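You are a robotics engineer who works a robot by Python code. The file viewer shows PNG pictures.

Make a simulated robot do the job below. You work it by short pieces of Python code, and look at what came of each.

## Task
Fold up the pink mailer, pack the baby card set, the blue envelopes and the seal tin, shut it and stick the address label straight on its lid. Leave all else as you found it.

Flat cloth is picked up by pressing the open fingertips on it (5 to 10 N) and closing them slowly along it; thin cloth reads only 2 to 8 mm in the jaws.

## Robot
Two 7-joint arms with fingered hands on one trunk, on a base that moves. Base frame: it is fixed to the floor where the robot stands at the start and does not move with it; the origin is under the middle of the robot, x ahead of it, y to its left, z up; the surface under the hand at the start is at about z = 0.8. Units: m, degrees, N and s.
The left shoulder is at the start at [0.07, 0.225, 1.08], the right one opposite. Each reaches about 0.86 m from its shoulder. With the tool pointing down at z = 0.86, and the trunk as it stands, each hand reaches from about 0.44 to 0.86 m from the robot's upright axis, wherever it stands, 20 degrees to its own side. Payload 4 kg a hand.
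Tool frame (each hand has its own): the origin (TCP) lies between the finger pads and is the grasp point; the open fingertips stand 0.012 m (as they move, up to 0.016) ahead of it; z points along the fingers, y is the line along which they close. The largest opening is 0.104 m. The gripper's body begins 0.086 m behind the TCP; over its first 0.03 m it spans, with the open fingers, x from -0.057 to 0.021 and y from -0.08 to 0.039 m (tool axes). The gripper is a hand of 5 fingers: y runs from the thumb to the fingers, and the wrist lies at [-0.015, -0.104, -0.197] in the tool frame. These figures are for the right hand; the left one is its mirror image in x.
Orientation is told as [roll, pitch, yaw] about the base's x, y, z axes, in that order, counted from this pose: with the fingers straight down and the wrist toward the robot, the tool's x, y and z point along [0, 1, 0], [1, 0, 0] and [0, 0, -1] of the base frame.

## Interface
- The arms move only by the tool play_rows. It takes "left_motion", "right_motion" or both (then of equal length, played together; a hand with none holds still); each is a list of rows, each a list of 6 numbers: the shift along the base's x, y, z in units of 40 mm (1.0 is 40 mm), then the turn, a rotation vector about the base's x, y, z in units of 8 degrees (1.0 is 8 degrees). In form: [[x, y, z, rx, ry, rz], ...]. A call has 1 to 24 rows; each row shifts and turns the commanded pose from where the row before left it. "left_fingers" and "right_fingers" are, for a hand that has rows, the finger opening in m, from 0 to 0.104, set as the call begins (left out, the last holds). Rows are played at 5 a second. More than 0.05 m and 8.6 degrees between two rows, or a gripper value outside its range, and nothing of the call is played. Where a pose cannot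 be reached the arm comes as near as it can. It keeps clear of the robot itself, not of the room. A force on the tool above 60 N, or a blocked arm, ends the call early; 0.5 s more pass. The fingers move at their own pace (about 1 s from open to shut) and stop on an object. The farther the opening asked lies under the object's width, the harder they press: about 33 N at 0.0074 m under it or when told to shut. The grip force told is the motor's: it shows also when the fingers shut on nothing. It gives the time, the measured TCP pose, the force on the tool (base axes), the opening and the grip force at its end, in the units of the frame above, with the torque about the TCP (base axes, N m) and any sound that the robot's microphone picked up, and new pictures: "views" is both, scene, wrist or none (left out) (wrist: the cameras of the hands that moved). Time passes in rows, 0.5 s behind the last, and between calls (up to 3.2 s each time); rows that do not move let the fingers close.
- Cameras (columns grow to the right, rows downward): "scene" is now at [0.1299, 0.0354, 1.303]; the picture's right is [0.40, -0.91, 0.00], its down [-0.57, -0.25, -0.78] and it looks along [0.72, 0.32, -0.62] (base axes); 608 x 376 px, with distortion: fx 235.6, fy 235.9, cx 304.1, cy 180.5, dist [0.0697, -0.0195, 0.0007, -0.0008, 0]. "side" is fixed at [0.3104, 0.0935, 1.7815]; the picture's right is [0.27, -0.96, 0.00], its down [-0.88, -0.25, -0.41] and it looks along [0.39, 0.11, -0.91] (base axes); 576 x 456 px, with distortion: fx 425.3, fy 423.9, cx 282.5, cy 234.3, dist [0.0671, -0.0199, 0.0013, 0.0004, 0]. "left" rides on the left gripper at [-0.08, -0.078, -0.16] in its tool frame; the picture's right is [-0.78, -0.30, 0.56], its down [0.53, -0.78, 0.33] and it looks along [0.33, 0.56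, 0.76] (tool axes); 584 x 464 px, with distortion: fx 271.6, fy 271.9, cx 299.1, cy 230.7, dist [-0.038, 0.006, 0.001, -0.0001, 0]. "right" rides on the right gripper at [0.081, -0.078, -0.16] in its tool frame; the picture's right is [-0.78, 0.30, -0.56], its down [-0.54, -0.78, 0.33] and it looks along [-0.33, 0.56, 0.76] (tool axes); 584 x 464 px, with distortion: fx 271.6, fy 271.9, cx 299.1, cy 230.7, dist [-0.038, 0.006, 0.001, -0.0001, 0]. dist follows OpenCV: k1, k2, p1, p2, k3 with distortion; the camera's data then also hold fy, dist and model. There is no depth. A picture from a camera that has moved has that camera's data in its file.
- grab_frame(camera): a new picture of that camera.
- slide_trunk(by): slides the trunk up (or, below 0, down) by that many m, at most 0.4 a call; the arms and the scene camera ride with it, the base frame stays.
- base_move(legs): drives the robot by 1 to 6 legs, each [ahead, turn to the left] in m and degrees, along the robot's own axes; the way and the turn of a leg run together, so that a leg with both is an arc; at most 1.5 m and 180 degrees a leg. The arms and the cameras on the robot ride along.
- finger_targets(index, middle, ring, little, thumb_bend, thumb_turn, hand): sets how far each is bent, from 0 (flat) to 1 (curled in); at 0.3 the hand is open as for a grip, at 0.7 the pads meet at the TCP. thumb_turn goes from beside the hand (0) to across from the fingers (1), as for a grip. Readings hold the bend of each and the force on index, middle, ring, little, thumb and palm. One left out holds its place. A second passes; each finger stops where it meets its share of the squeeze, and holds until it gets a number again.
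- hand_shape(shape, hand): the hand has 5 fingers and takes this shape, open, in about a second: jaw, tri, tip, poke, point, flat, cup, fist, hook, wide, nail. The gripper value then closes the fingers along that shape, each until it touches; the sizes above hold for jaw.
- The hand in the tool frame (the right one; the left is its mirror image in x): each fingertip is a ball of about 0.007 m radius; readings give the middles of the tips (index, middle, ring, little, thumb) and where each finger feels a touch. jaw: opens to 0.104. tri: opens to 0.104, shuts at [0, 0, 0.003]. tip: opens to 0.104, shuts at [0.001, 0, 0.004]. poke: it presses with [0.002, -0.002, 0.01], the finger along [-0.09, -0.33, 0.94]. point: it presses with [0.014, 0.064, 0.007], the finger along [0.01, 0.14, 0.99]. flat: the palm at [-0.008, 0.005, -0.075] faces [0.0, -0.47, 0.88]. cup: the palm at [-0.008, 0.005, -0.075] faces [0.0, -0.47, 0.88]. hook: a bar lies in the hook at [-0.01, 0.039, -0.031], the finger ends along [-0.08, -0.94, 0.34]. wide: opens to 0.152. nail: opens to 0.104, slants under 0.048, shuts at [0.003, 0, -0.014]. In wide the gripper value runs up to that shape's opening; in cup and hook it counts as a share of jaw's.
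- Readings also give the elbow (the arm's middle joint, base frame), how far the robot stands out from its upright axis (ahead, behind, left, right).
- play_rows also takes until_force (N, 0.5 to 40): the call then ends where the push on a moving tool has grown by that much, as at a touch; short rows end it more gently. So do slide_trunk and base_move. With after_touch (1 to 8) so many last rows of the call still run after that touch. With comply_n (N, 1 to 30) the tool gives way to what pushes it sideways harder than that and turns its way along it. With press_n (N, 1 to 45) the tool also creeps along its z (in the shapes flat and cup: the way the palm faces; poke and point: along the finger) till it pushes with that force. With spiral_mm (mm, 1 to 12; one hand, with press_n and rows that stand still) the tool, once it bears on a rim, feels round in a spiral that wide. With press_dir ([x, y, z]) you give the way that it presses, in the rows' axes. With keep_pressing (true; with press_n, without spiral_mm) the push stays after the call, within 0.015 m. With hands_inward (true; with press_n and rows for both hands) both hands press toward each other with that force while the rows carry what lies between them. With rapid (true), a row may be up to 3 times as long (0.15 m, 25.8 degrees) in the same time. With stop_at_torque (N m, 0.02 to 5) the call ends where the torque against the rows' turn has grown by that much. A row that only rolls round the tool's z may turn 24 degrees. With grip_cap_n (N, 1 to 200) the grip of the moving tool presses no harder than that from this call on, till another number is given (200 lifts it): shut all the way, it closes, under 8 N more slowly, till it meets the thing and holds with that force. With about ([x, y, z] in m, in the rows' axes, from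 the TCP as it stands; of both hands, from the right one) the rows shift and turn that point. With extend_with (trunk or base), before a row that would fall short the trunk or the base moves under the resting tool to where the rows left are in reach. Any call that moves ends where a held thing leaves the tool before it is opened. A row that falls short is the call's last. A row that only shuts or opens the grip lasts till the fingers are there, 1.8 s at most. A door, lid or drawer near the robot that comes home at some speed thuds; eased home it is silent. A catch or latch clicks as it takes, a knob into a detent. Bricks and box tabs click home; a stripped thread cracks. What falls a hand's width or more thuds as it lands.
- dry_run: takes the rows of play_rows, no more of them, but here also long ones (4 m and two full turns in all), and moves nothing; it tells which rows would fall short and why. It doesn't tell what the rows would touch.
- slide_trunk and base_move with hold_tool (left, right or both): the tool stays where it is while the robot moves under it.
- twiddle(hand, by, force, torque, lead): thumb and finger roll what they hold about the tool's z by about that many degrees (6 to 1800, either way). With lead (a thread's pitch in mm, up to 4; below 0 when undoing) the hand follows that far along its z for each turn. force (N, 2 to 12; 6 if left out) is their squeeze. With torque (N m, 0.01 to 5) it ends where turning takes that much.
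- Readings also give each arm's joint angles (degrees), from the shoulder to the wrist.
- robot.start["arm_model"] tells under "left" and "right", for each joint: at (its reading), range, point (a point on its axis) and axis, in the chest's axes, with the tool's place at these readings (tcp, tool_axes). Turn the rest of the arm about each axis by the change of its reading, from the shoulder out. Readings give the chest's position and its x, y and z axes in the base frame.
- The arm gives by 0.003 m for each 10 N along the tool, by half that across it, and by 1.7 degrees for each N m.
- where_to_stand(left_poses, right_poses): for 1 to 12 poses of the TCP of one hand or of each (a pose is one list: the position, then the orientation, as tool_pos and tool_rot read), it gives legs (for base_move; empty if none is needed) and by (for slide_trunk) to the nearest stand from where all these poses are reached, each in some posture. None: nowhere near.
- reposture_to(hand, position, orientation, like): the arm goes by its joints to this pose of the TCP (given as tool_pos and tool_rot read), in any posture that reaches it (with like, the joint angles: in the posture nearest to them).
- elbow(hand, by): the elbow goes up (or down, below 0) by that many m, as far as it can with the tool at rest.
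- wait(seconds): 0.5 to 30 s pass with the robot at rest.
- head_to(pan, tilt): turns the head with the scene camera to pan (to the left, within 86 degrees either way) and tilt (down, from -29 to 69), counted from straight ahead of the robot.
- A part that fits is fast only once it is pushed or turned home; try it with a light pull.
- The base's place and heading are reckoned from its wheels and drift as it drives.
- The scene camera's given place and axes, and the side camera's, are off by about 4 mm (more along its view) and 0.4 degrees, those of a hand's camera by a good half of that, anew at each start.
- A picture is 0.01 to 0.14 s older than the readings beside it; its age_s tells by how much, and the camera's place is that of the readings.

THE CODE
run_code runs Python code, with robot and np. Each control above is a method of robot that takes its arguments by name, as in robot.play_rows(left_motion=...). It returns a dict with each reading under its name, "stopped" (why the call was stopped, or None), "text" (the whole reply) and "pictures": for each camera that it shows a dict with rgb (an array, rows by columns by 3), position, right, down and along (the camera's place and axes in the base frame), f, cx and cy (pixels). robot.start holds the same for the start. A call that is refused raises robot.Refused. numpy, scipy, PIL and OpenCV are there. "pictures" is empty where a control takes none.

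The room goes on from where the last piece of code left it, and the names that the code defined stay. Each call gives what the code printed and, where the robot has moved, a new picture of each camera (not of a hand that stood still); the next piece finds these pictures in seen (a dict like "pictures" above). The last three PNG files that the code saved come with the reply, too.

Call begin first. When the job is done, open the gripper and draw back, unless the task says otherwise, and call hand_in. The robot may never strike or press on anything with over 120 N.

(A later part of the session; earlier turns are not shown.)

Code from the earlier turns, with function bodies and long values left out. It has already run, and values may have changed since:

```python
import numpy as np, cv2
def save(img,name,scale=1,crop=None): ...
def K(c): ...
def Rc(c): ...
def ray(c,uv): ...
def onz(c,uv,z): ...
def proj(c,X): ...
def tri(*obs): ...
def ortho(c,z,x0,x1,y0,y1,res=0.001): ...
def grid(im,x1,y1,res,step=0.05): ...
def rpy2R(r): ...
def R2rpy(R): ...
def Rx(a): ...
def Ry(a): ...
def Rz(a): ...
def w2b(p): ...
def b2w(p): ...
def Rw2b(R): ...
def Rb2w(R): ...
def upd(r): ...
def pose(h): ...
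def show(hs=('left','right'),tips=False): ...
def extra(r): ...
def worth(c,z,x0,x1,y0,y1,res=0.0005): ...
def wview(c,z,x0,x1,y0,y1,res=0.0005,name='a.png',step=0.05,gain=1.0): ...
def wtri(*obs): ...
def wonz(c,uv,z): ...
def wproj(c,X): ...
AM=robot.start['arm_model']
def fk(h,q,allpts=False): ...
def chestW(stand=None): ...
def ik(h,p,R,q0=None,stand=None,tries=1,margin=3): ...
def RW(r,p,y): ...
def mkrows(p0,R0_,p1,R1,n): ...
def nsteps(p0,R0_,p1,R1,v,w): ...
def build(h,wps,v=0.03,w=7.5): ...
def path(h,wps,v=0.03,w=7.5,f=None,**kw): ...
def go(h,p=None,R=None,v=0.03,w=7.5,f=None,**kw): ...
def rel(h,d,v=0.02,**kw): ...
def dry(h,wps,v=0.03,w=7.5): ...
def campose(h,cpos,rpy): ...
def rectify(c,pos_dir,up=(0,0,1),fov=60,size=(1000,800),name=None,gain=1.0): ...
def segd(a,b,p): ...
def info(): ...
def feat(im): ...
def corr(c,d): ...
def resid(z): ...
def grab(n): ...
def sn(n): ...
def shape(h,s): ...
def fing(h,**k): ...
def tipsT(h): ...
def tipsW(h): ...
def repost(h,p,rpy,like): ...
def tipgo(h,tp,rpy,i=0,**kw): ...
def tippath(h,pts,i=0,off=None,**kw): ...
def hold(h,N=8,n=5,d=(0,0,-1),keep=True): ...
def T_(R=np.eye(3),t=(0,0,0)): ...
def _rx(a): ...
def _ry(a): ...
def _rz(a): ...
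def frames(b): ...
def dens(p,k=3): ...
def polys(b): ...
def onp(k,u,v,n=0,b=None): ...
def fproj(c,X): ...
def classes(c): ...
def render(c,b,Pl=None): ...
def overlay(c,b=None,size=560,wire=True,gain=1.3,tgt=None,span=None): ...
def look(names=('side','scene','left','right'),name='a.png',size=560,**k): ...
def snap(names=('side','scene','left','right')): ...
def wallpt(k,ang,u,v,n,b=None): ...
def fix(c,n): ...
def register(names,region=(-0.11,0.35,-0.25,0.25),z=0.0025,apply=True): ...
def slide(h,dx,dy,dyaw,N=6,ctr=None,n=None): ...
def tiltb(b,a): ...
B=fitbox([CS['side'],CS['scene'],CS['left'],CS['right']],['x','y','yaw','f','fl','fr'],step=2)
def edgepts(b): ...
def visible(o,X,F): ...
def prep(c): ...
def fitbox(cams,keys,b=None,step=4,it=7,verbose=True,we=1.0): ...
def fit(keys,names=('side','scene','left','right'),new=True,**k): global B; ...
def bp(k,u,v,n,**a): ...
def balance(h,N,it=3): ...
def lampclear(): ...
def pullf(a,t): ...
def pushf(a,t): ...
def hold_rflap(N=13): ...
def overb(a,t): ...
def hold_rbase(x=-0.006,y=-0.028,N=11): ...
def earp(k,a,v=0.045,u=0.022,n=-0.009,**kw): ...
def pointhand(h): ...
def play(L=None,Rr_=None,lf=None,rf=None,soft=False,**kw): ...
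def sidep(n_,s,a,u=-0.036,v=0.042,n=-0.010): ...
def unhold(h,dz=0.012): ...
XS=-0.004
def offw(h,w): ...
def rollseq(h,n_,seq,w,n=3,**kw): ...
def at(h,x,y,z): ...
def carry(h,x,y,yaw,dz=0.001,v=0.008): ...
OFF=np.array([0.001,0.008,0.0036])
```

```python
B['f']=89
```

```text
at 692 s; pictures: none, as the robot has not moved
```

```python
print(AM['right']['range'])
T=np.array([0.012,0.095,-0.022])
for a,u in [(0,-0.053),(42,-0.038)]:
    tip=bp('sr',u,-0.054,-0.012,sr=a); R=RW(0,-15,B['yaw'])
    print(tip.round(3),ik('right',tip-R@T,R))
for s,a,pt in [(57,0,-45),(90,10,-34),(91,52,-23),(90.5,108,-8),(90.5,155,0)]:
    tip=sidep('r',s,a,u=-0.004,v=0.037,n=-0.009); R=RW(0,pt,90+B['yaw'])
    p=tip-R@offw('right',0.04)
    print(p.round(3),ik('right',p,R),ik('right',p,R,q0=[40,40,-60,110,0,-40,60]))
print(XS)
```

```text
[[-66.0, 170.0], [-23.0, 147.0], [-147.0, 147.0], [2.0, 144.0], [-164.0, 164.0], [-115.0, 115.0], [-172.0, 172.0]]
[-0.12  -0.105 -0.009] (np.float64(0.0), array([  28.,   22., -110.,  107.,  150.,   94.,  -72.]), array([-0.279, -0.429,  0.189]))
[-0.105 -0.099  0.03 ] (np.float64(0.0), array([  30.,   22., -107.,  114.,  152.,   97.,  -77.]), array([-0.269, -0.431,  0.195]))
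[-0.081 -0.138  0.071] (np.float64(0.0), array([  40.,   45.,  -79.,   87.,  159.,  -45., -118.]), array([-0.257, -0.542,  0.281])) (np.float64(0.0), array([ 43.,  45., -84.,  87., -16.,  45.,  58.]), array([-0.248, -0.544,  0.291]))
[-0.083 -0.077  0.098] (np.float64(0.0), array([  62.,   40., -101.,   98.,  161.,  -24., -108.]), array([-0.188, -0.522,  0.341])) (np.float64(0.0), array([ 38.,  39., -69.,  98., 119., -37., -78.]), array([-0.248, -0.516,  0.262]))
[-0.084 -0.049  0.094] (np.float64(0.0), array([  78.,   31., -118.,  101.,  160.,  -11.,  -96.]), array([-0.135, -0.477,  0.398])) (np.float64(0.0), array([ 33.,  29., -58., 101.,  85., -49., -51.]), array([-0.25 , -0.47 ,  0.226]))
[-0.084 -0.035  0.067] (np.float64(0.0), array([  92.,   13., -135.,   99.,  161.,   -3.,  -80.]), array([-0.095, -0.384,  0.466])) (np.float64(0.0), array([ 44.,  25., -72.,  99.,  71., -52., -32.]), array([-0.202, -0.444,  0.252]))
[-0.084 -0.048  0.042] (np.float64(0.0), array([  95.,    5., -143.,   96.,  161.,   -2.,  -73.]), array([-0.09 , -0.341,  0.485])) (np.float64(0.0), array([ 45.,  23., -75.,  96.,  66., -56., -28.]), array([-0.194, -0.435,  0.255]))
-0.004
at 692 s; pictures: none, as the robot has not moved
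```

```python
go('right',[-0.20,-0.17,0.10],[0,-18,30])
go('right',[-0.25,-0.14,0.04],[0,-15,B['yaw']])
pointhand('right')
rp=[0,-15,B['yaw']]
tippath('right',[(bp('sr',-0.085,-0.054,-0.015),rp)],v=0.02)
show(['left','right'],tips=True) if True else None
fit('x y yaw',names=('scene','side','right'))
look(['scene','side','right'],tgt=bp('sr',-0.05,-0.054,0),span=0.25)
```

```text
[[0.01, 0.079, -0.008], [-0.009, -0.006, -0.058], [-0.025, -0.008, -0.062], [-0.036, -0.009, -0.067], [0.023, 0.035, -0.035]]
left p [-0.0759  0.0611  0.0114] rpy [  0.4  -1.5 -85. ] F [ 1. -1. 14.] w 0.0915 g 0.1 wide ff [0.1, 5.7, 0.1, 0.0, 8.5, 0.0] q [24.3, 46.9, -49.8, 100.1, 80.0, -57.3, -56.5]
   tips [[-0.0772, 0.0059, 0.0086], [-0.0603, 0.0065, 0.0091], [-0.0436, 0.0089, 0.0129], [-0.0286, 0.0124, 0.0293], [-0.0822, 0.1168, 0.0081]]
right p [-0.2237 -0.1198 -0.0389] rpy [  0.1 -15.3   1.3] F [0.2 0.1 0.8] w 0.048 g 0.1 fingers ff [0.0, 0.0, 0.1, 0.1, 0.0, 0.0] q [13.2, 24.9, -96.4, 111.1, 138.5, 90.1, -83.6]
   tips [[-0.1382, -0.1057, 0.0106], [-0.2445, -0.1298, 0.015], [-0.2475, -0.1455, 0.0191], [-0.2493, -0.1566, 0.0235], [-0.1998, -0.0959, 0.0043]]
  >> left_still pressing with: 14
  >> left_touch: [-, [0.0084, 0.057, 0.012], -, -, [-0.0046, -0.0615, 0.0081]]
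  >> right joints allow a turn about the tool's z of: [90.0, -90.0]
{'x': -0.0693, 'y': 0.0452, 'yaw': 1.4}
at 699 s; pictures: scene, right, side, a.png
```

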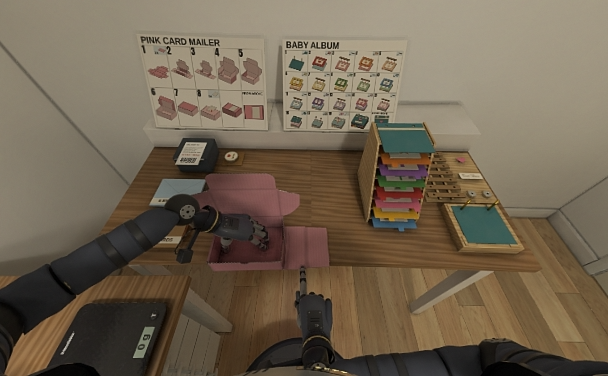

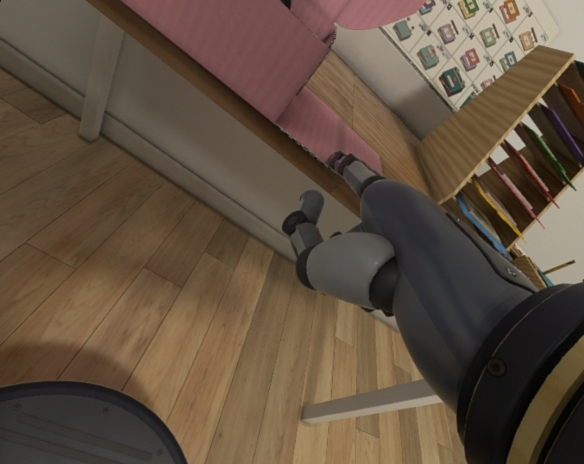

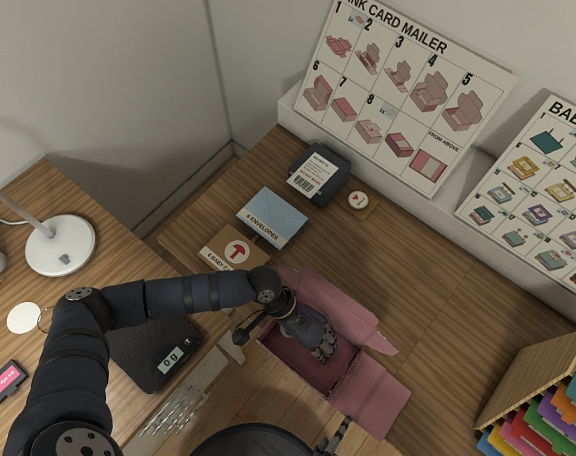

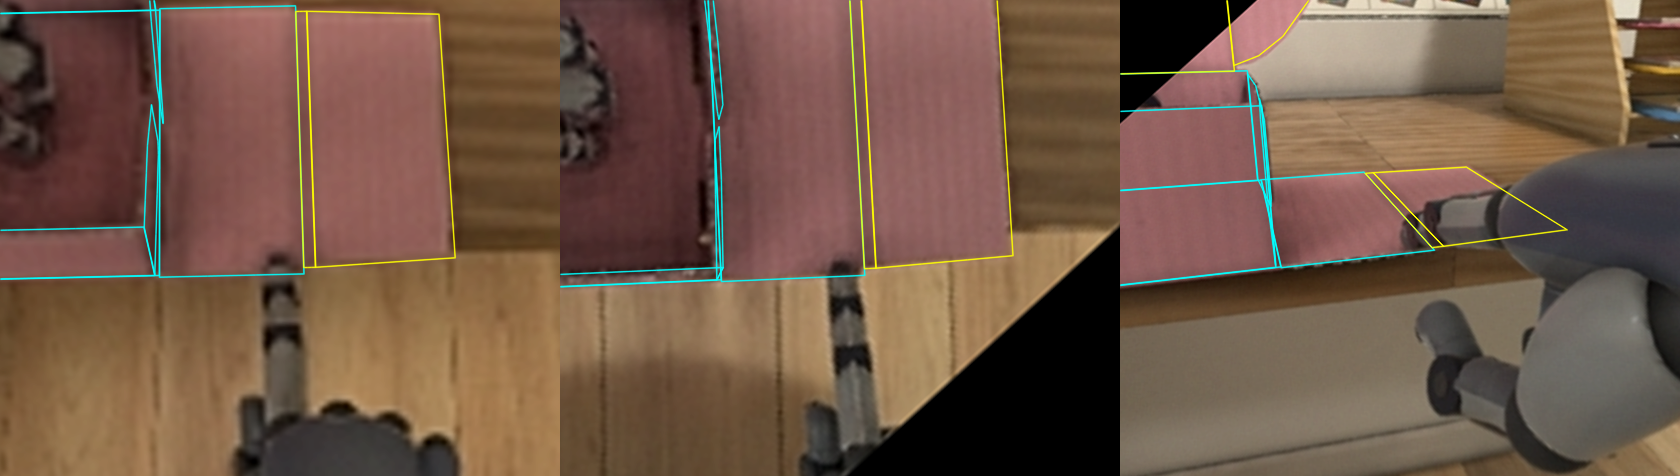

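```python
rel('right',[-0.02,0,0],v=0.01)
print(tipsT('right').round(4))
rp=[0,-15,B['yaw']]
tippath('right',[(bp('sr',-0.088,-0.054,-0.015),rp)],v=0.012)
print(tipsT('right')[0].round(4))
tippath('right',[(bp('sr',-0.054,-0.054,-0.015),rp)],v=0.008,until_force=3)
show(['left','right'],tips=True)
snap(('scene','side','right'))
look(['scene','side','right'],tgt=bp('sr',-0.05,-0.054,0),span=0.25)
```

```text
[[ 0.0121  0.0958 -0.0251]
 [-0.0094 -0.0061 -0.0576]
 [-0.025  -0.0083 -0.0624]
 [-0.0361 -0.0091 -0.0672]
 [ 0.0234  0.035  -0.0352]]
[ 0.0121  0.0958 -0.0251]
STOPPED: stopped in row 5 (right hand): the force on the tool changed by as much as was asked; the commanded pose now lies on the row's line, as far along as the tool got
left p [-0.0761  0.061   0.0116] rpy [  0.4  -1.8 -85. ] F [ 0.7 -0.2 13.8] w 0.0916 g 0.1 wide ff [0.0, 5.3, 0.1, 0.1, 8.8, 0.0] q [24.2, 46.9, -49.7, 100.1, 80.2, -57.2, -56.7]
   tips [[-0.0773, 0.0058, 0.0091], [-0.0605, 0.0064, 0.0096], [-0.0438, 0.0088, 0.0134], [-0.0288, 0.0124, 0.0298], [-0.0816, 0.1169, 0.0079]]
right p [-0.2068 -0.1216 -0.0637] rpy [ -0.3 -14.9   1.6] F [-1.8  0.1 -1. ] w 0.048 g 0.7 fingers ff [1.7, 0.0, 0.1, 0.0, 0.0, 0.0] q [13.4, 24.3, -94.4, 105.9, 139.7, 85.6, -82.4]
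   tips [[-0.1202, -0.1058, -0.0137], [-0.2272, -0.1313, -0.0096], [-0.2302, -0.1469, -0.0054], [-0.2319, -0.1581, -0.0009], [-0.1827, -0.0973, -0.0208]]
  >> left_still pressing with: 14
  >> left_touch: [-, [0.0081, 0.0571, 0.0125], -, -, [-0.004, -0.0617, 0.0078]]
  >> right_touch: [[0.0079, 0.1043, -0.0246], -, -, -, -]
  >> right joints allow a turn about the tool's z of: [100.0, -100.0]
  >> stopped in row 5 (right hand): the force on the tool changed by as much as was asked; the commanded pose now lies on the row's line, as far along as the tool got
at 703 s; pictures: scene, right, side, a.png
```

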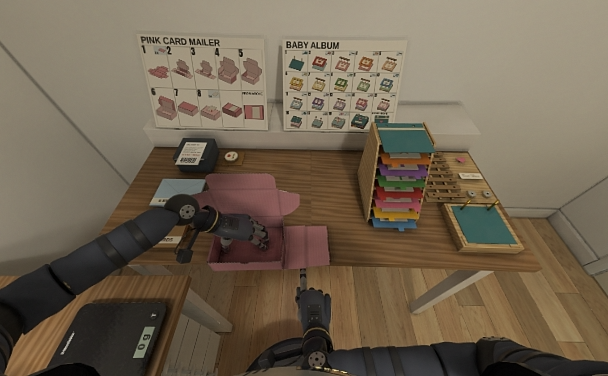

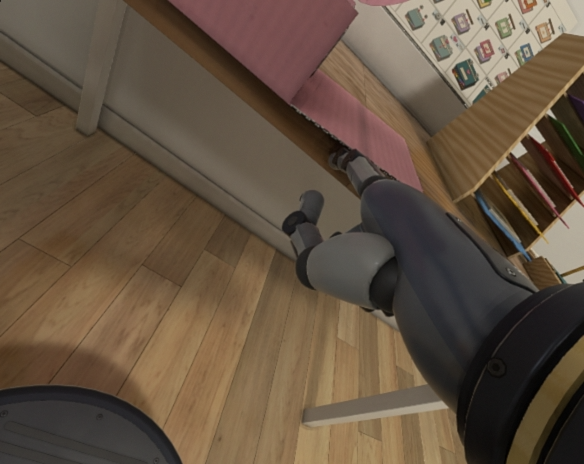

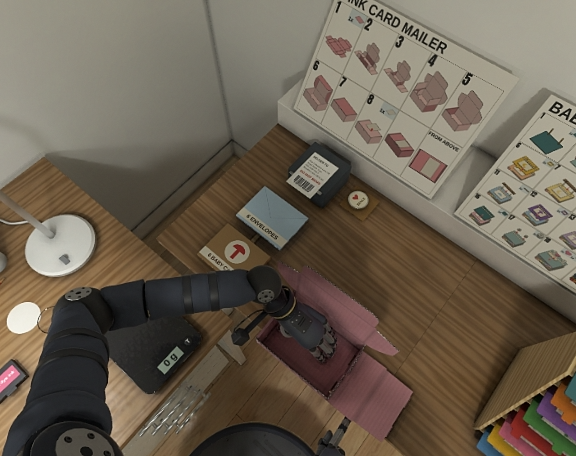

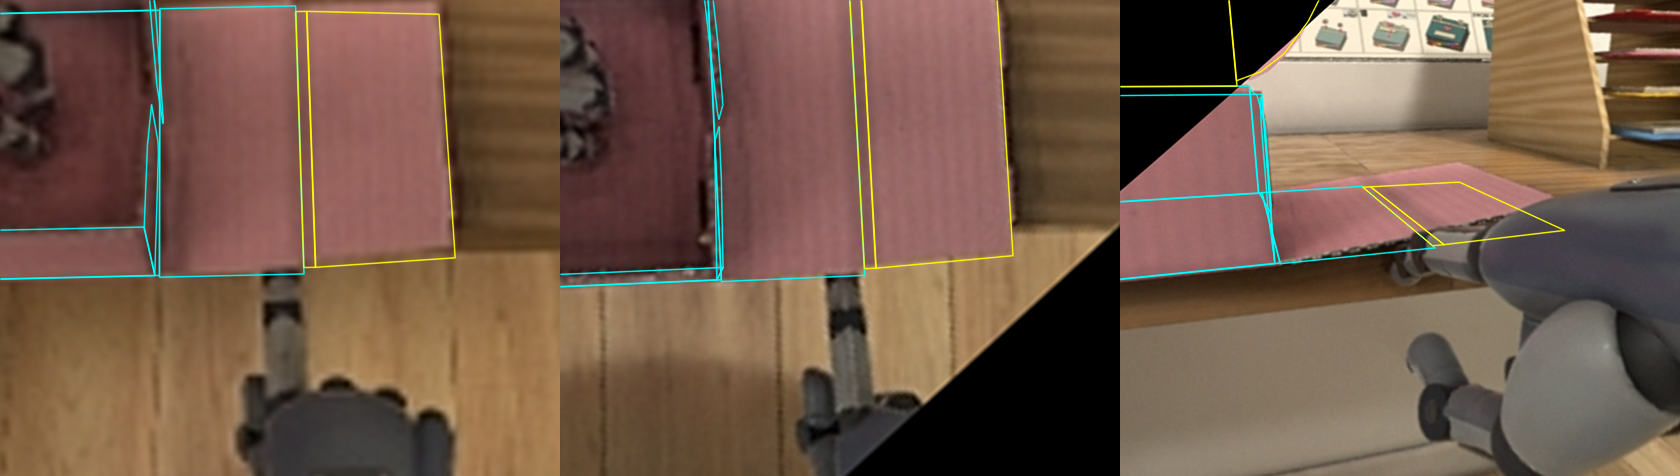

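```python
rel('right',[-0.002,0,0],v=0.004)
pts=[(bp('sr',u,-0.054,-0.009,sr=a),rp,2) for a,u in [(0,-0.056),(8,-0.055),(16,-0.052),(25,-0.046),(34,-0.040),(42,-0.038)]]
tippath('right',pts)
show(['left','right'],tips=True)
B['sr']=47
fit('sr pr',names=('scene','side','right'))
look(['scene','side','right'],tgt=bp('sr',-0.02,-0.054,0),span=0.25)
```

```text
left p [-0.0758  0.0611  0.0115] rpy [  0.4  -1.6 -84.9] F [ 0.   1.3 15.2] w 0.0919 g 0.1 wide ff [0.1, 6.6, 0.1, 0.0, 7.9, 0.0] q [24.2, 47.0, -49.7, 100.1, 80.1, -57.2, -56.6]
   tips [[-0.0769, 0.0059, 0.0088], [-0.0601, 0.0065, 0.0093], [-0.0434, 0.0089, 0.0131], [-0.0284, 0.0124, 0.0295], [-0.0826, 0.1163, 0.0086]]
right p [-0.1892 -0.1113 -0.0122] rpy [  0.3 -15.    1.3] F [-0.  -0.2  0.1] w 0.0477 g 0.2 fingers ff [0.6, 0.1, 0.1, 0.1, 0.0, 0.0] q [15.4, 24.2, -91.4, 114.2, 142.9, 89.9, -89.4]
   tips [[-0.1031, -0.099, 0.0359], [-0.2097, -0.1215, 0.0418], [-0.2127, -0.1372, 0.0458], [-0.2144, -0.1484, 0.0502], [-0.165, -0.0875, 0.031]]
  >> left_still pressing with: 14
  >> left_touch: [-, [0.0076, 0.0568, 0.0121], -, -, [-0.0041, -0.0617, 0.0074]]
  >> right_touch: [[0.0169, 0.0743, -0.0484], -, -, -, -]
  >> right joints allow a turn about the tool's z of: [80.0, -90.0]
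{'sr': 53.4, 'pr': -0.4}
at 707 s; pictures: scene, right, side, a.png
```

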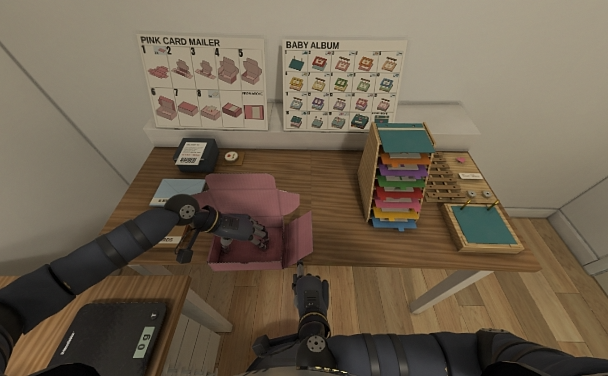

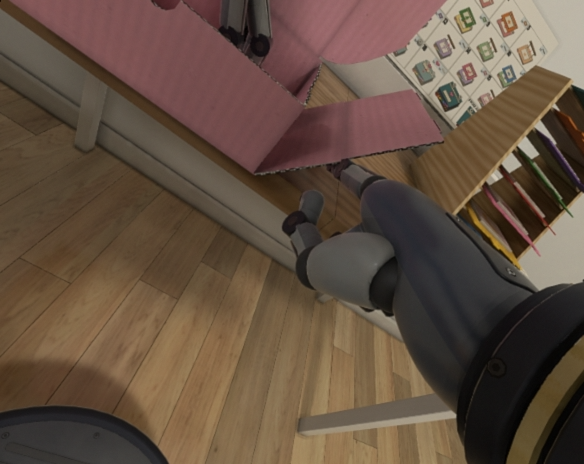

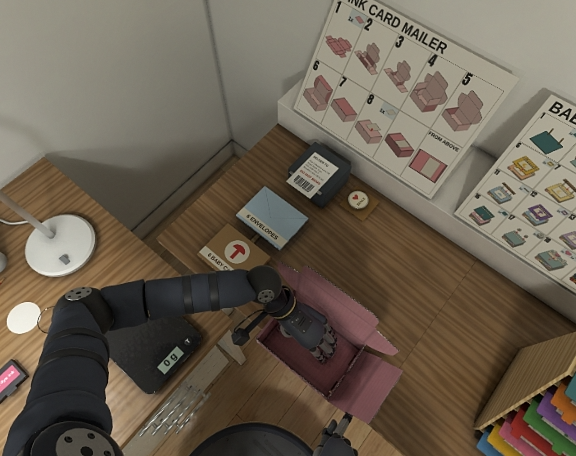

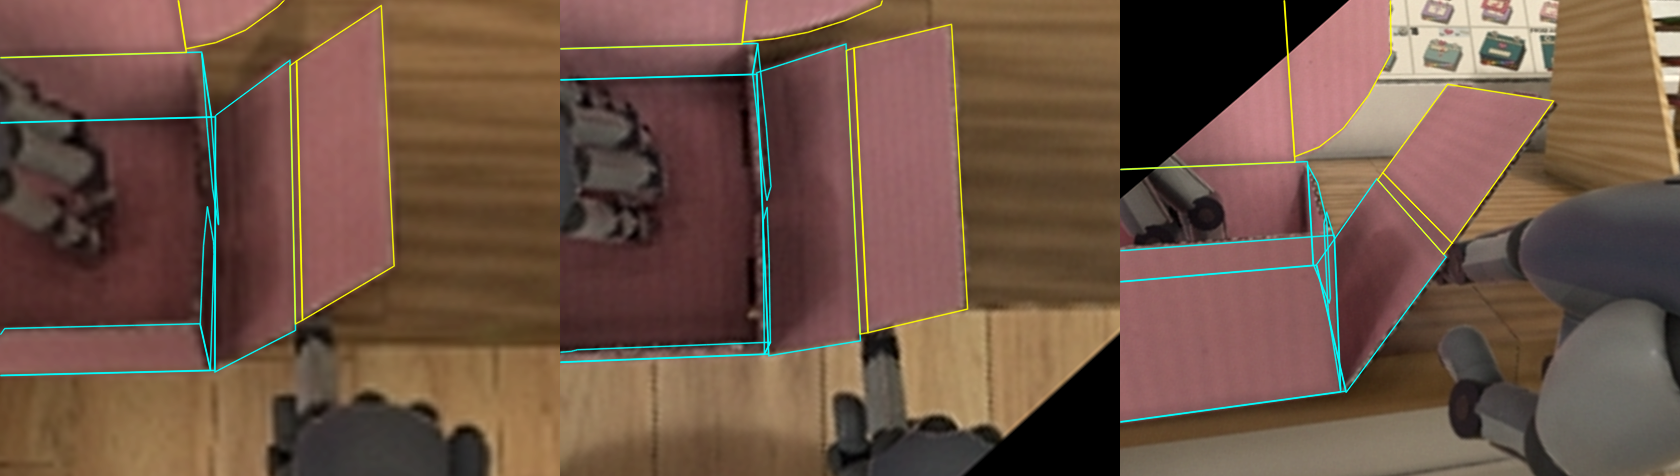

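```python
pts=[(sidep('r',50,0,v=0.015,n=-0.012),rp,3)]+[(sidep('r',s,a,v=v,n=-0.011),rp,2) for s,a,v in [(58,0,0.028),(66,1,0.036),(75,2,0.04),(84,4,0.04)]]
tippath('right',pts)
show(['left','right'],tips=True)
B['sr']=86; B['pr']=B['ir']=2
fit('sr pr',names=('scene','side','right'))
look(['scene','side','right'],tgt=bp('sr',-0.02,-0.054,0),span=0.25)
```

```text
left p [-0.0759  0.061   0.0113] rpy [  0.5  -1.5 -84.9] F [ 0.9  0.1 13.4] w 0.0916 g 0.0 wide ff [0.1, 5.6, 0.0, 0.1, 8.5, 0.0] q [24.3, 46.9, -49.8, 100.1, 79.8, -57.3, -56.3]
   tips [[-0.077, 0.0058, 0.0085], [-0.0607, 0.0068, 0.0099], [-0.0435, 0.0089, 0.0129], [-0.0285, 0.0123, 0.0293], [-0.0812, 0.1169, 0.0075]]
right p [-0.1876 -0.0839  0.0624] rpy [ -0.2 -15.    1.4] F [-0.2 -0.7 -0.9] w 0.042 g 0.1 fingers ff [0.4, 0.0, 0.0, 0.0, 0.0, 0.1] q [9.1, 17.1, -81.6, 123.3, 140.0, 96.5, -107.2]
   tips [[-0.106, -0.0628, 0.1026], [-0.2082, -0.0937, 0.1165], [-0.2112, -0.1093, 0.1206], [-0.2129, -0.1205, 0.1251], [-0.1635, -0.0598, 0.1054]]
  >> left_still pressing with: 14
  >> left_touch: [-, [0.0075, 0.0566, 0.0109], -, -, [-0.0041, -0.0611, 0.009]]
  >> right_touch: [[0.0264, 0.0905, -0.017], -, -, -, -]
  >> right joints allow a turn about the tool's z of: [50.0, -40.0]
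{'sr': 78.2, 'pr': 9.6}
at 710 s; pictures: scene, right, side, a.png
```

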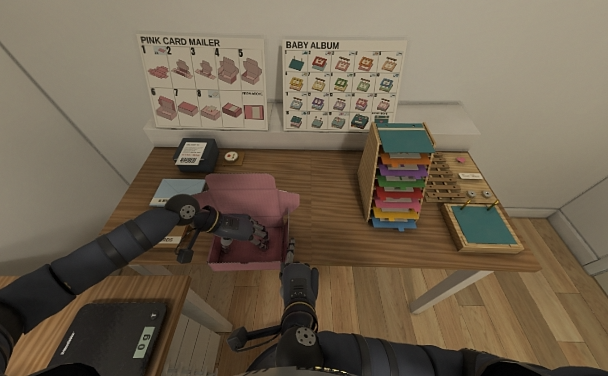

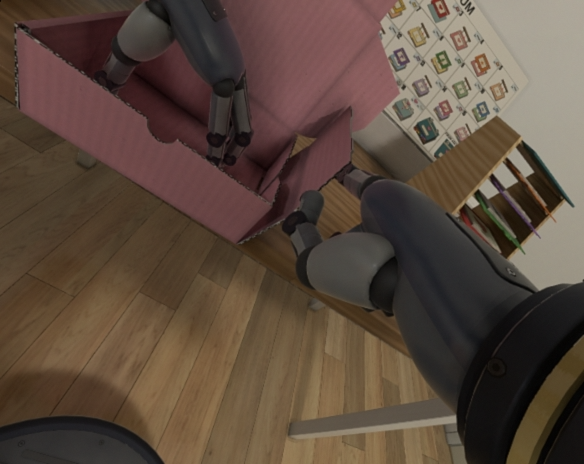

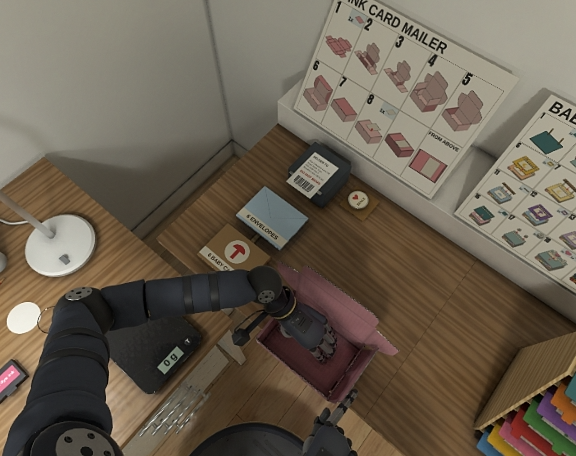

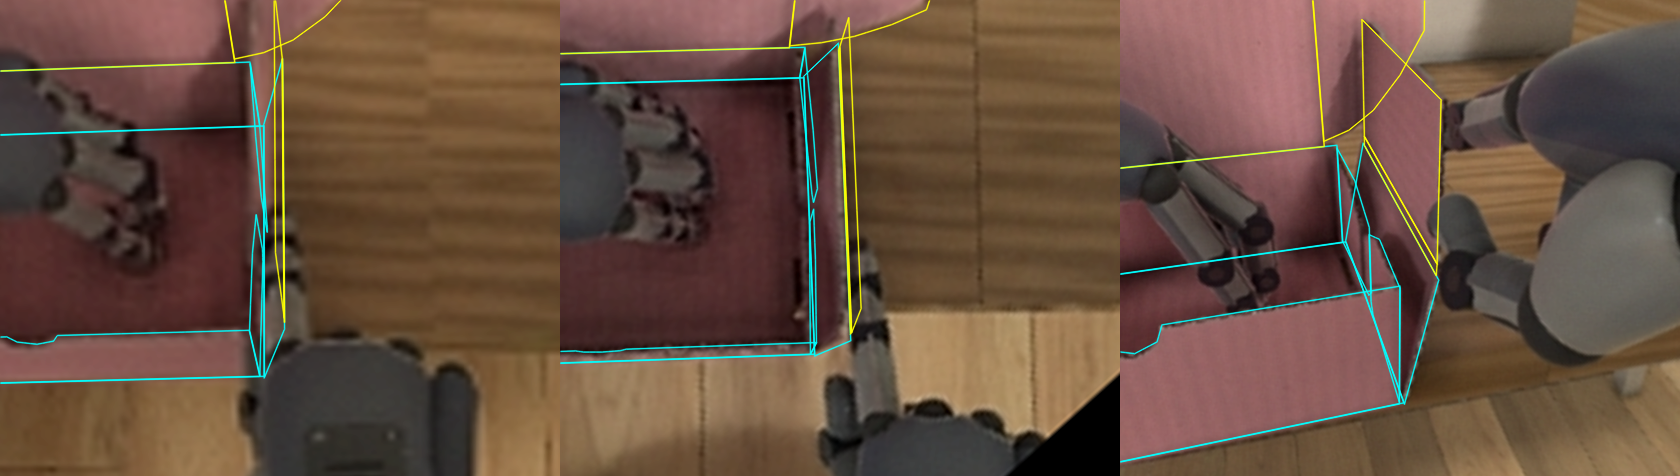

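```python
rel('right',[0,0.012,0.001],v=0.004)
upd(robot.wait(seconds=4))
show(['right'])
rel('right',[0,-0.06,-0.008],v=0.012)
rel('right',[-0.01,-0.06,0.0],v=0.02)
B['sr']=56; B['pr']=B['ir']=1
fit('sr pr x y yaw',names=('scene','side','right'))
look(['scene','side','right'],tgt=bp('sr',-0.02,-0.054,0),span=0.25)
show(['left','right'])
```

```text
right p [-0.1879 -0.0723  0.0629] rpy [ -0.2 -15.    1.5] F [-0.5  0.3  0.8] w 0.0479 g 0.0 fingers ff [0.1, 0.0, 0.0, 0.0, 0.1, 0.1] q [9.2, 15.2, -81.8, 121.9, 139.6, 96.9, -107.5]
  >> left_mean force: [-0.14, 0.4, 14.56]
  >> left_still pressing with: 14
  >> left_touch: [-, [0.0083, 0.0568, 0.0119], -, -, [-0.0038, -0.0604, 0.0083]]
  >> right_mean force: [0.0, -0.27, 0.14]
{'sr': 60.8, 'pr': 3.2, 'x': -0.0689, 'y': 0.0451, 'yaw': 1.2}
left p [-0.0764  0.0623  0.0109] rpy [  0.3  -1.5 -84.5] F [ 0.7 -0.5 14.2] w 0.0916 g 0.1 wide ff [0.1, 5.3, 0.1, 0.0, 9.0, 0.1] q [24.1, 47.0, -49.7, 100.2, 79.7, -57.0, -56.0]
right p [-0.1987 -0.1935  0.0553] rpy [ -0.2 -15.    1.5] F [-0.6 -1.1  0.1] w 0.0478 g 0.0 fingers ff [0.1, 0.1, 0.0, 0.1, 0.0, 0.0] q [5.3, 39.6, -79.3, 134.7, 140.8, 87.7, -100.1]
  >> left_still pressing with: 14
  >> left_touch: [-, [0.0085, 0.0567, 0.0113], -, -, [-0.0038, -0.0622, 0.009]]
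  >> right joints allow a turn about the tool's z of: [90.0, -50.0]
at 719 s; pictures: scene, right, side, a.png
```

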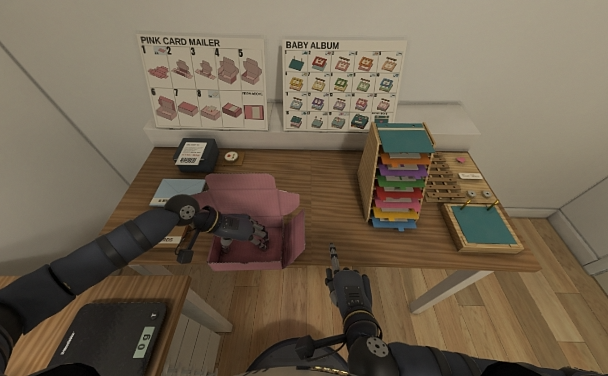

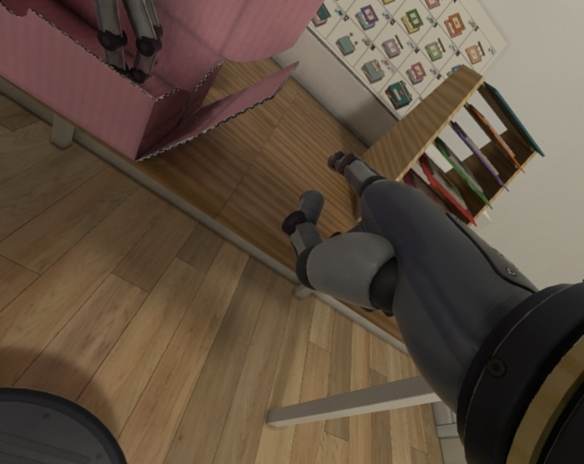

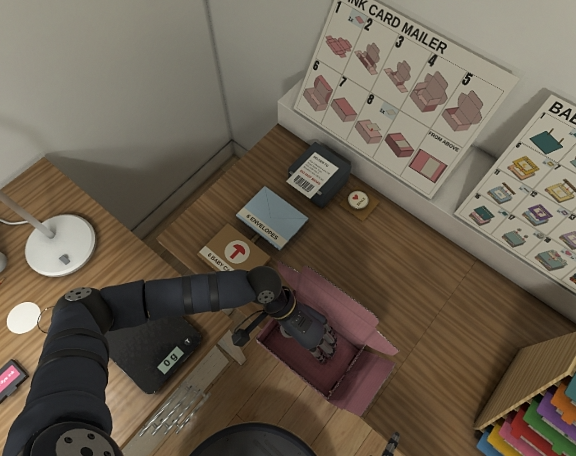

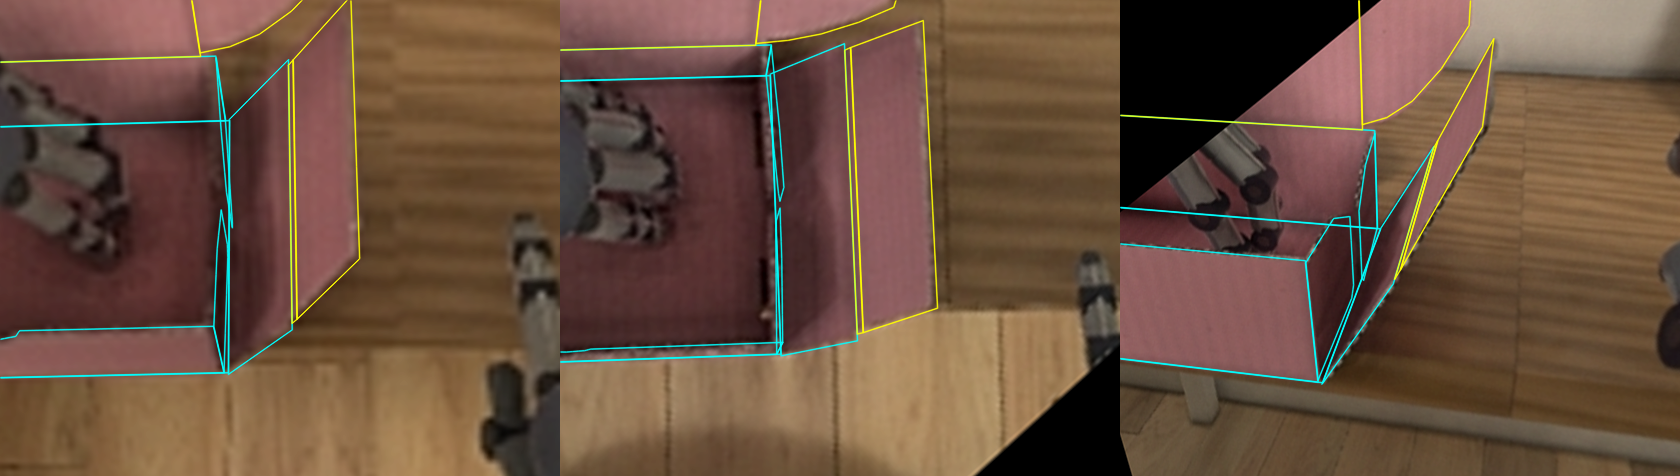

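```python
unhold('left')
p=at('left',-0.006,0.026,0.026)
go('left',p,[0,-1.6,-85+B['yaw']-1.2],f=0.06,v=0.004)
upd(robot.wait(seconds=0.8))
go('left',at('left',-0.006,0.036,0.022),None,v=0.004,until_force=3)
show(['left'],tips=True)
rel('left',[0,0,-0.018],v=0.002,until_force=3); hold('left',14); balance('left',14)
show(['left'],tips=True)
fit('sr x y yaw',names=('scene','side','right'))
look(['scene','side','right','left'],span=0.3)
```

```text
left p [-0.0738  0.0833  0.0209] rpy [  0.1  -1.6 -85. ] F [-0.2  0.9 -0.2] w 0.06 g 0.1 wide ff [0.1, 0.0, 0.0, 0.0, 0.0, 0.0] q [23.9, 49.7, -48.1, 100.8, 83.2, -58.2, -58.4]
   tips [[-0.0761, 0.046, 0.0175], [-0.0592, 0.0466, 0.0184], [-0.0422, 0.0474, 0.022], [-0.0293, 0.0516, 0.0321], [-0.0776, 0.1209, 0.0169]]
  >> left joints allow a turn about the tool's z of: [160.0, -170.0]
bal [0.0, 6.7, 0.0, 0.0, 7.6, 0.1] [  0.3  -0.3 -84.7]
left p [-0.0737  0.0807  0.0148] rpy [  0.3  -0.3 -84.7] F [-1.  -0.  13.6] w 0.0599 g 0.0 wide ff [0.0, 6.7, 0.0, 0.0, 7.6, 0.1] q [24.2, 48.6, -49.0, 99.9, 80.9, -58.2, -57.3]
   tips [[-0.0763, 0.0433, 0.0111], [-0.0597, 0.0445, 0.011], [-0.0418, 0.045, 0.0152], [-0.029, 0.049, 0.0253], [-0.0769, 0.1199, 0.0124]]
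  >> left_mean force: [-1.21, 0.73, 14.03]
  >> left_still pressing with: 14
  >> left_touch: [-, [0.0085, 0.0362, 0.012], -, -, [-0.0033, -0.043, 0.0111]]
  >> right_mean force: [-0.14, -0.05, 0.04]
  >> left joints allow a turn about the tool's z of: [160.0, -170.0]
{'sr': 60.4, 'x': -0.0693, 'y': 0.046, 'yaw': 1.3}
at 728 s; pictures: scene, left, side, a.png
```

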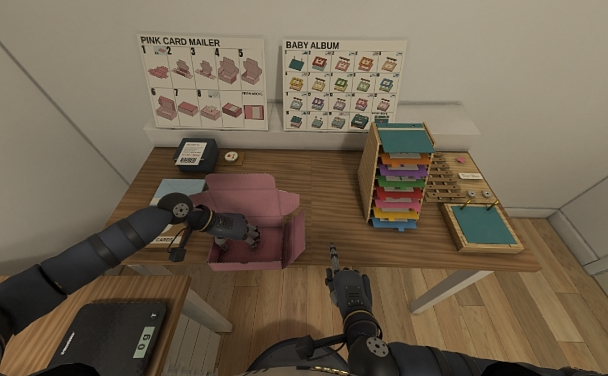

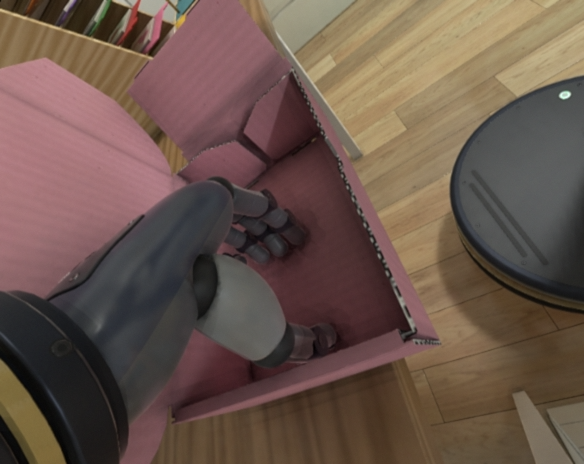

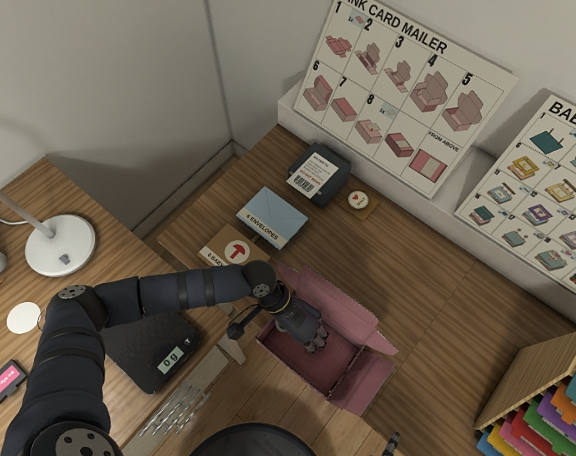

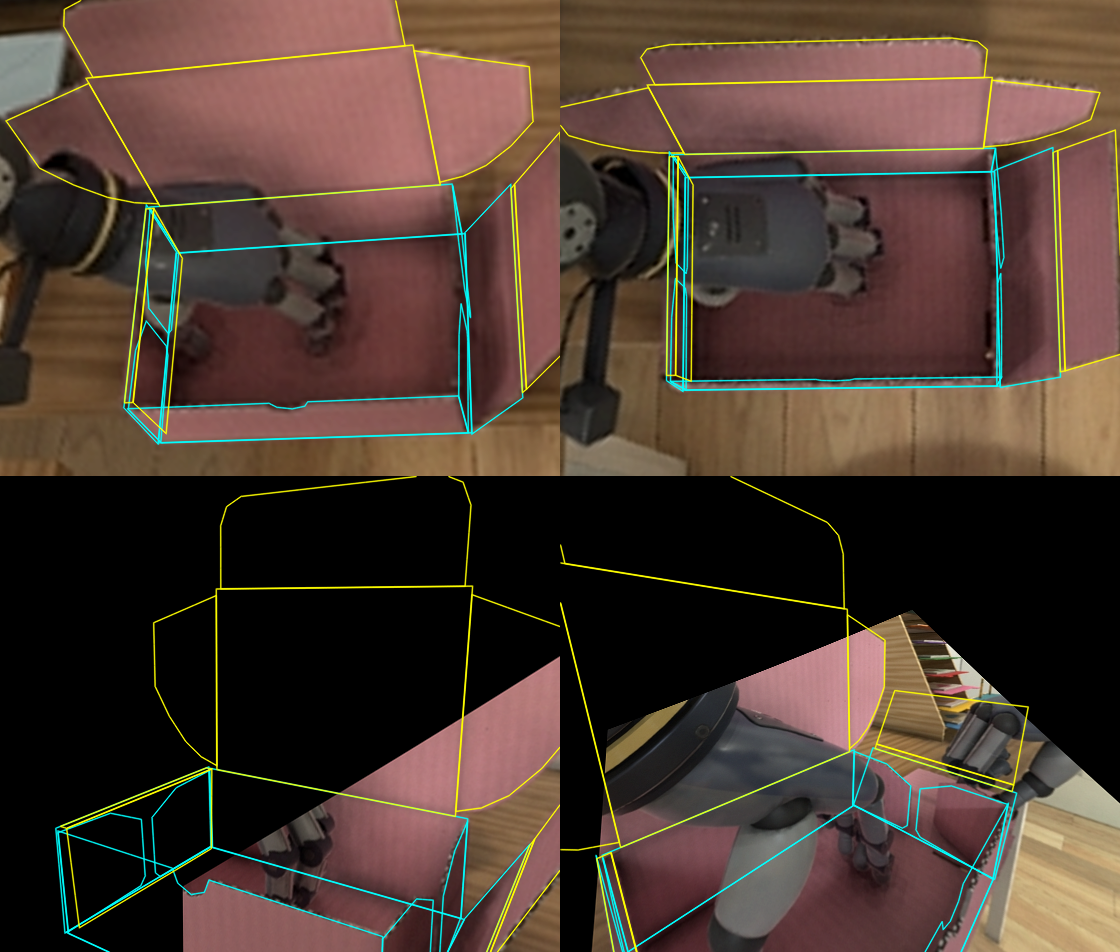

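```python
go('right',[-0.19,-0.20,0.13],[0,-15,B['yaw']+10])
shape('right','jaw')
Y=90+B['yaw']
print(ik('right',[-0.11,-0.19,0.13],RW(0,-40,Y),q0=[40,45,-79,87,150,-45,-118]))
repost('right',[-0.11,-0.19,0.13],[0,-40,Y],[40,45,-79,87,150,-45,-112])
show(['left','right'])
```

```text
left p [-0.0736  0.081   0.0148] rpy [  0.3  -0.4 -84.8] F [-0.4  0.5 13.4] w 0.0594 g 0.1 wide ff [0.0, 7.6, 0.0, 0.0, 6.7, 0.1] q [24.1, 48.7, -48.9, 99.9, 81.0, -58.1, -57.5]
right p [-0.1936 -0.1968  0.0862] rpy [ -0.2 -15.1   5.2] F [ 0.3 -0.9  0. ] w 0.0478 g 0.0 fingers ff [0.0, 0.0, 0.0, 0.0, 0.0, 0.0] q [7.5, 42.2, -78.3, 140.6, 144.6, 87.7, -104.7]
  >> left_still pressing with: 14
  >> left_touch: [-, [0.0079, 0.0354, 0.0114], -, -, [-0.0039, -0.0429, 0.0113]]
  >> right hand out of reach, approached as far as the arm can: row 2 (row 2: the arm would meet the robot's body; short by 0.022 m and 3.0 degrees)
  >> right joints allow a turn about the tool's z of: [20.0, -40.0]
chest [-0.4905 -0.1022  0.4696] head 0.5 elbows [-0.317  0.364  0.264] [-0.38  -0.53   0.214]
lamp clearance 0.222
Traceback (most recent call last):
  File "code100", line 1, in <module>
    go('right',[-0.19,-0.20,0.13],[0,-15,B['yaw']+10])
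    ~~^^^^^^^^^^^^^^^^^^^^^^^^^^^^^^^^^^^^^^^^^^^^^^^^
  File "code8", line 28, in go
    def go(h,p=None,R=None,v=0.03,w=7.5,f=None,**kw): return path(h,[(p,R)],v,w,f,**kw)
                                                             ~~~~^^^^^^^^^^^^^^^^^^^^^^
  File "code8", line 27, in path
    return play(L=rows,lf=f,**kw) if h=='left' else play(Rr_=rows,rf=f,**kw)
                                                    ~~~~^^^^^^^^^^^^^^^^^^^^
  File "code64", line 17, in play
    show(); info(); raise RuntimeError('move fell short')
                    ^^^^^^^^^^^^^^^^^^^^^^^^^^^^^^^^^^^^^
RuntimeError: move fell short
at 729 s; pictures: scene, right, side
```

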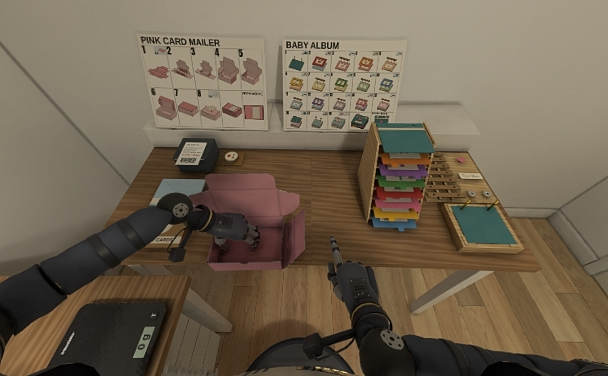

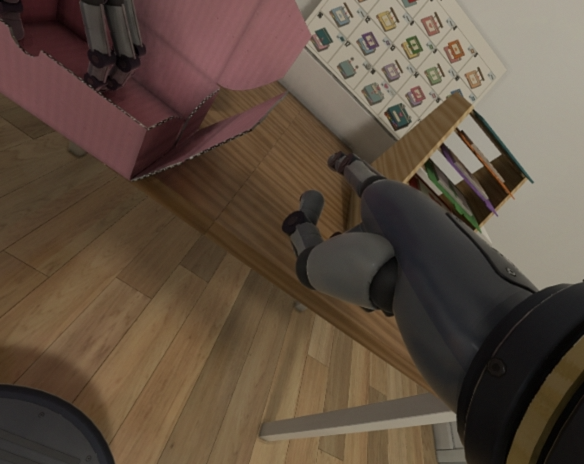

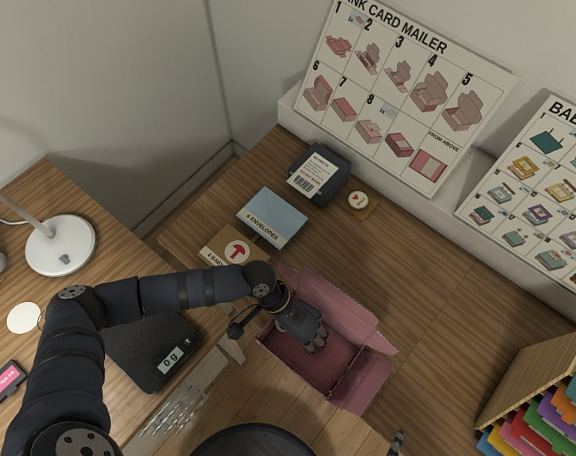

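```python
shape('right','jaw')
go('right',[-0.13,-0.21,0.09],[0,-18,20],f=0.03)
go('right',[-0.10,-0.21,0.14],[0,-25,35])
show(['right'])
Y=90+B['yaw']
print(ik('right',[-0.10,-0.20,0.14],RW(0,-40,Y),q0=[40,45,-79,87,150,-45,-118]))
repost('right',[-0.10,-0.20,0.14],[0,-40,Y],[40,50,-79,87,145,-45,-108])
show(['left','right'])
```

```text
right p [-0.1027 -0.2073  0.1413] rpy [ -0.5 -25.1  35. ] F [-0.2 -0.4  0.4] w 0.0304 g 0.1 jaw ff [0.0, 0.0, 0.1, 0.0, 0.0, 0.1] q [35.2, 64.5, -82.2, 138.4, 163.5, 43.7, -106.5]
  >> left_still pressing with: 14
  >> left_touch: [[-0.0094, 0.0369, 0.0116], [0.0069, 0.0357, 0.012], -, -, [-0.0044, -0.0391, 0.0106]]
  >> right joints allow a turn about the tool's z of: [110.0, -290.0]
(np.float64(0.0), array([  44.,   61.,  -77.,  104.,  154.,  -44., -107.]), array([-0.29 , -0.601,  0.345]))
left p [-0.0738  0.0792  0.0125] rpy [  0.1  -0.1 -84.5] F [ 0.6 -0.4 14.1] w 0.0567 g 0.7 wide ff [3.5, 0.4, 0.0, 0.0, 9.8, 0.1] q [24.3, 48.5, -49.1, 99.7, 80.7, -58.3, -57.2]
right p [-0.0994 -0.2     0.1411] rpy [  0.1 -40.2  91.3] F [-0.7 -0.6 -1. ] w 0.03 g 0.1 jaw ff [0.0, 0.1, 0.0, 0.0, 0.0, 0.1] q [37.5, 59.6, -68.9, 103.5, 148.9, -45.3, -103.0]
  >> left_still pressing with: 14
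  >> left_touch: [[-0.0088, 0.0371, 0.0112], [0.0066, 0.0361, 0.0108], -, -, [-0.0039, -0.0393, 0.0105]]
at 735 s; pictures: scene, right, side
```

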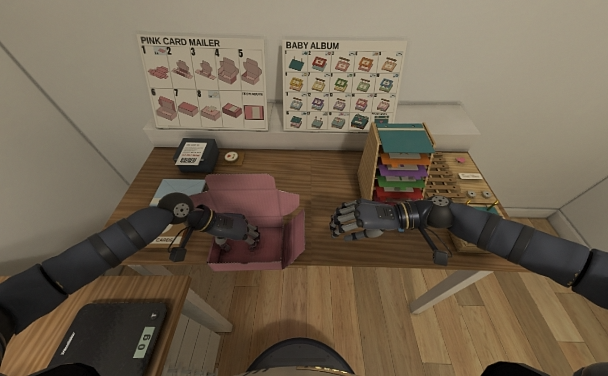

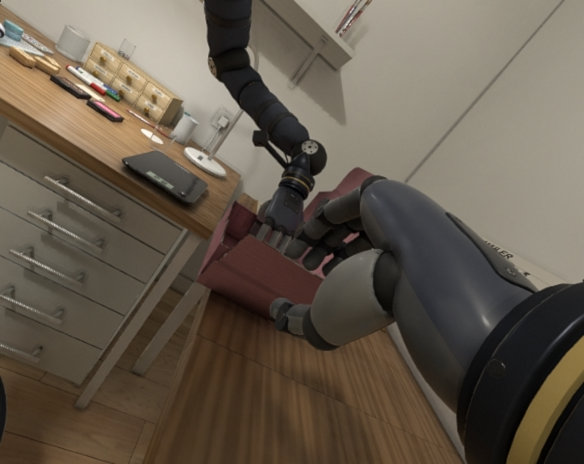

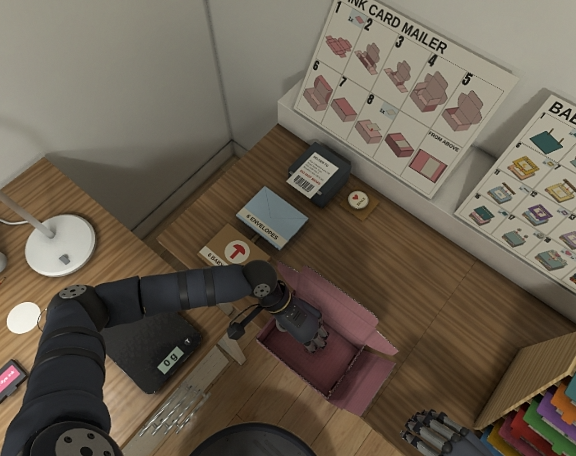

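```python
hold('left',12); show(['left'],tips=True)
fit('sr pr x y yaw',names=('scene','side','right','left'))
Y=90+B['yaw']
print(tipsT('right').round(4))
tippath('right',[(sidep('r',B['sr'],2,u=XS,v=0.032,n=-0.028),[0,-45,Y])],i=1,v=0.015)
show(['left','right'],tips=True)
snap()
look(['scene','side','right'],tgt=bp('sr',-0.0,-0.054,0),span=0.25)
```

```text
left p [-0.0739  0.0791  0.0125] rpy [ -0.   -0.1 -84.5] F [ 0.3 -0.4 12.5] w 0.0567 g 1.0 wide ff [3.1, 0.4, 0.0, 0.0, 8.7, 0.0] q [24.3, 48.5, -49.1, 99.7, 80.7, -58.3, -57.2]
   tips [[-0.0753, 0.0433, 0.0095], [-0.0595, 0.0449, 0.0094], [-0.0419, 0.0436, 0.0126], [-0.0276, 0.0465, 0.0234], [-0.0786, 0.1135, 0.0094]]
  >> left_mean force: [0.09, -0.33, 12.6]
  >> left_still pressing with: 12
  >> left_touch: [[-0.0097, 0.0381, 0.0111], [0.0068, 0.0355, 0.0103], -, -, [-0.0038, -0.0391, 0.0107]]
  >> right_mean force: [-0.06, 0.34, -0.09]
  >> left joints allow a turn about the tool's z of: [160.0, -170.0]
{'sr': 59.8, 'pr': 4.4, 'x': -0.0703, 'y': 0.0467, 'yaw': 1.7}
[[ 0.0065  0.0224  0.0036]
 [-0.0105  0.0205  0.004 ]
 [-0.027   0.023   0.    ]
 [-0.0428  0.0247 -0.0118]
 [ 0.0002 -0.0232  0.0028]]
left p [-0.0739  0.0791  0.0125] rpy [ -0.   -0.1 -84.5] F [ 0.8 -0.4 12.1] w 0.0567 g 0.6 wide ff [3.0, 0.4, 0.0, 0.0, 8.6, 0.0] q [24.3, 48.4, -49.2, 99.7, 80.7, -58.3, -57.2]
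   tips [[-0.0752, 0.0432, 0.0095], [-0.0595, 0.0448, 0.0094], [-0.0419, 0.0435, 0.0126], [-0.0276, 0.0464, 0.0234], [-0.0785, 0.1135, 0.0094]]
right p [-0.0816 -0.1412  0.0664] rpy [ -0.2 -45.   91.7] F [ 1.  -0.4 -0.1] w 0.03 g 0.0 jaw ff [0.0, 0.0, 0.0, 0.0, 0.0, 0.0] q [27.5, 41.5, -60.6, 86.1, 142.4, -50.8, -108.4]
   tips [[-0.0887, -0.123, 0.0797], [-0.0717, -0.1236, 0.0781], [-0.0552, -0.1242, 0.0827], [-0.0392, -0.1309, 0.0923], [-0.0814, -0.1556, 0.048]]
  >> left_still pressing with: 12
  >> left_touch: [[-0.0092, 0.037, 0.0106], [0.0072, 0.0358, 0.0114], -, -, [-0.0039, -0.0394, 0.0106]]
  >> right joints allow a turn about the tool's z of: [90.0, -120.0]
at 738 s; pictures: scene, right, side, a.png
```

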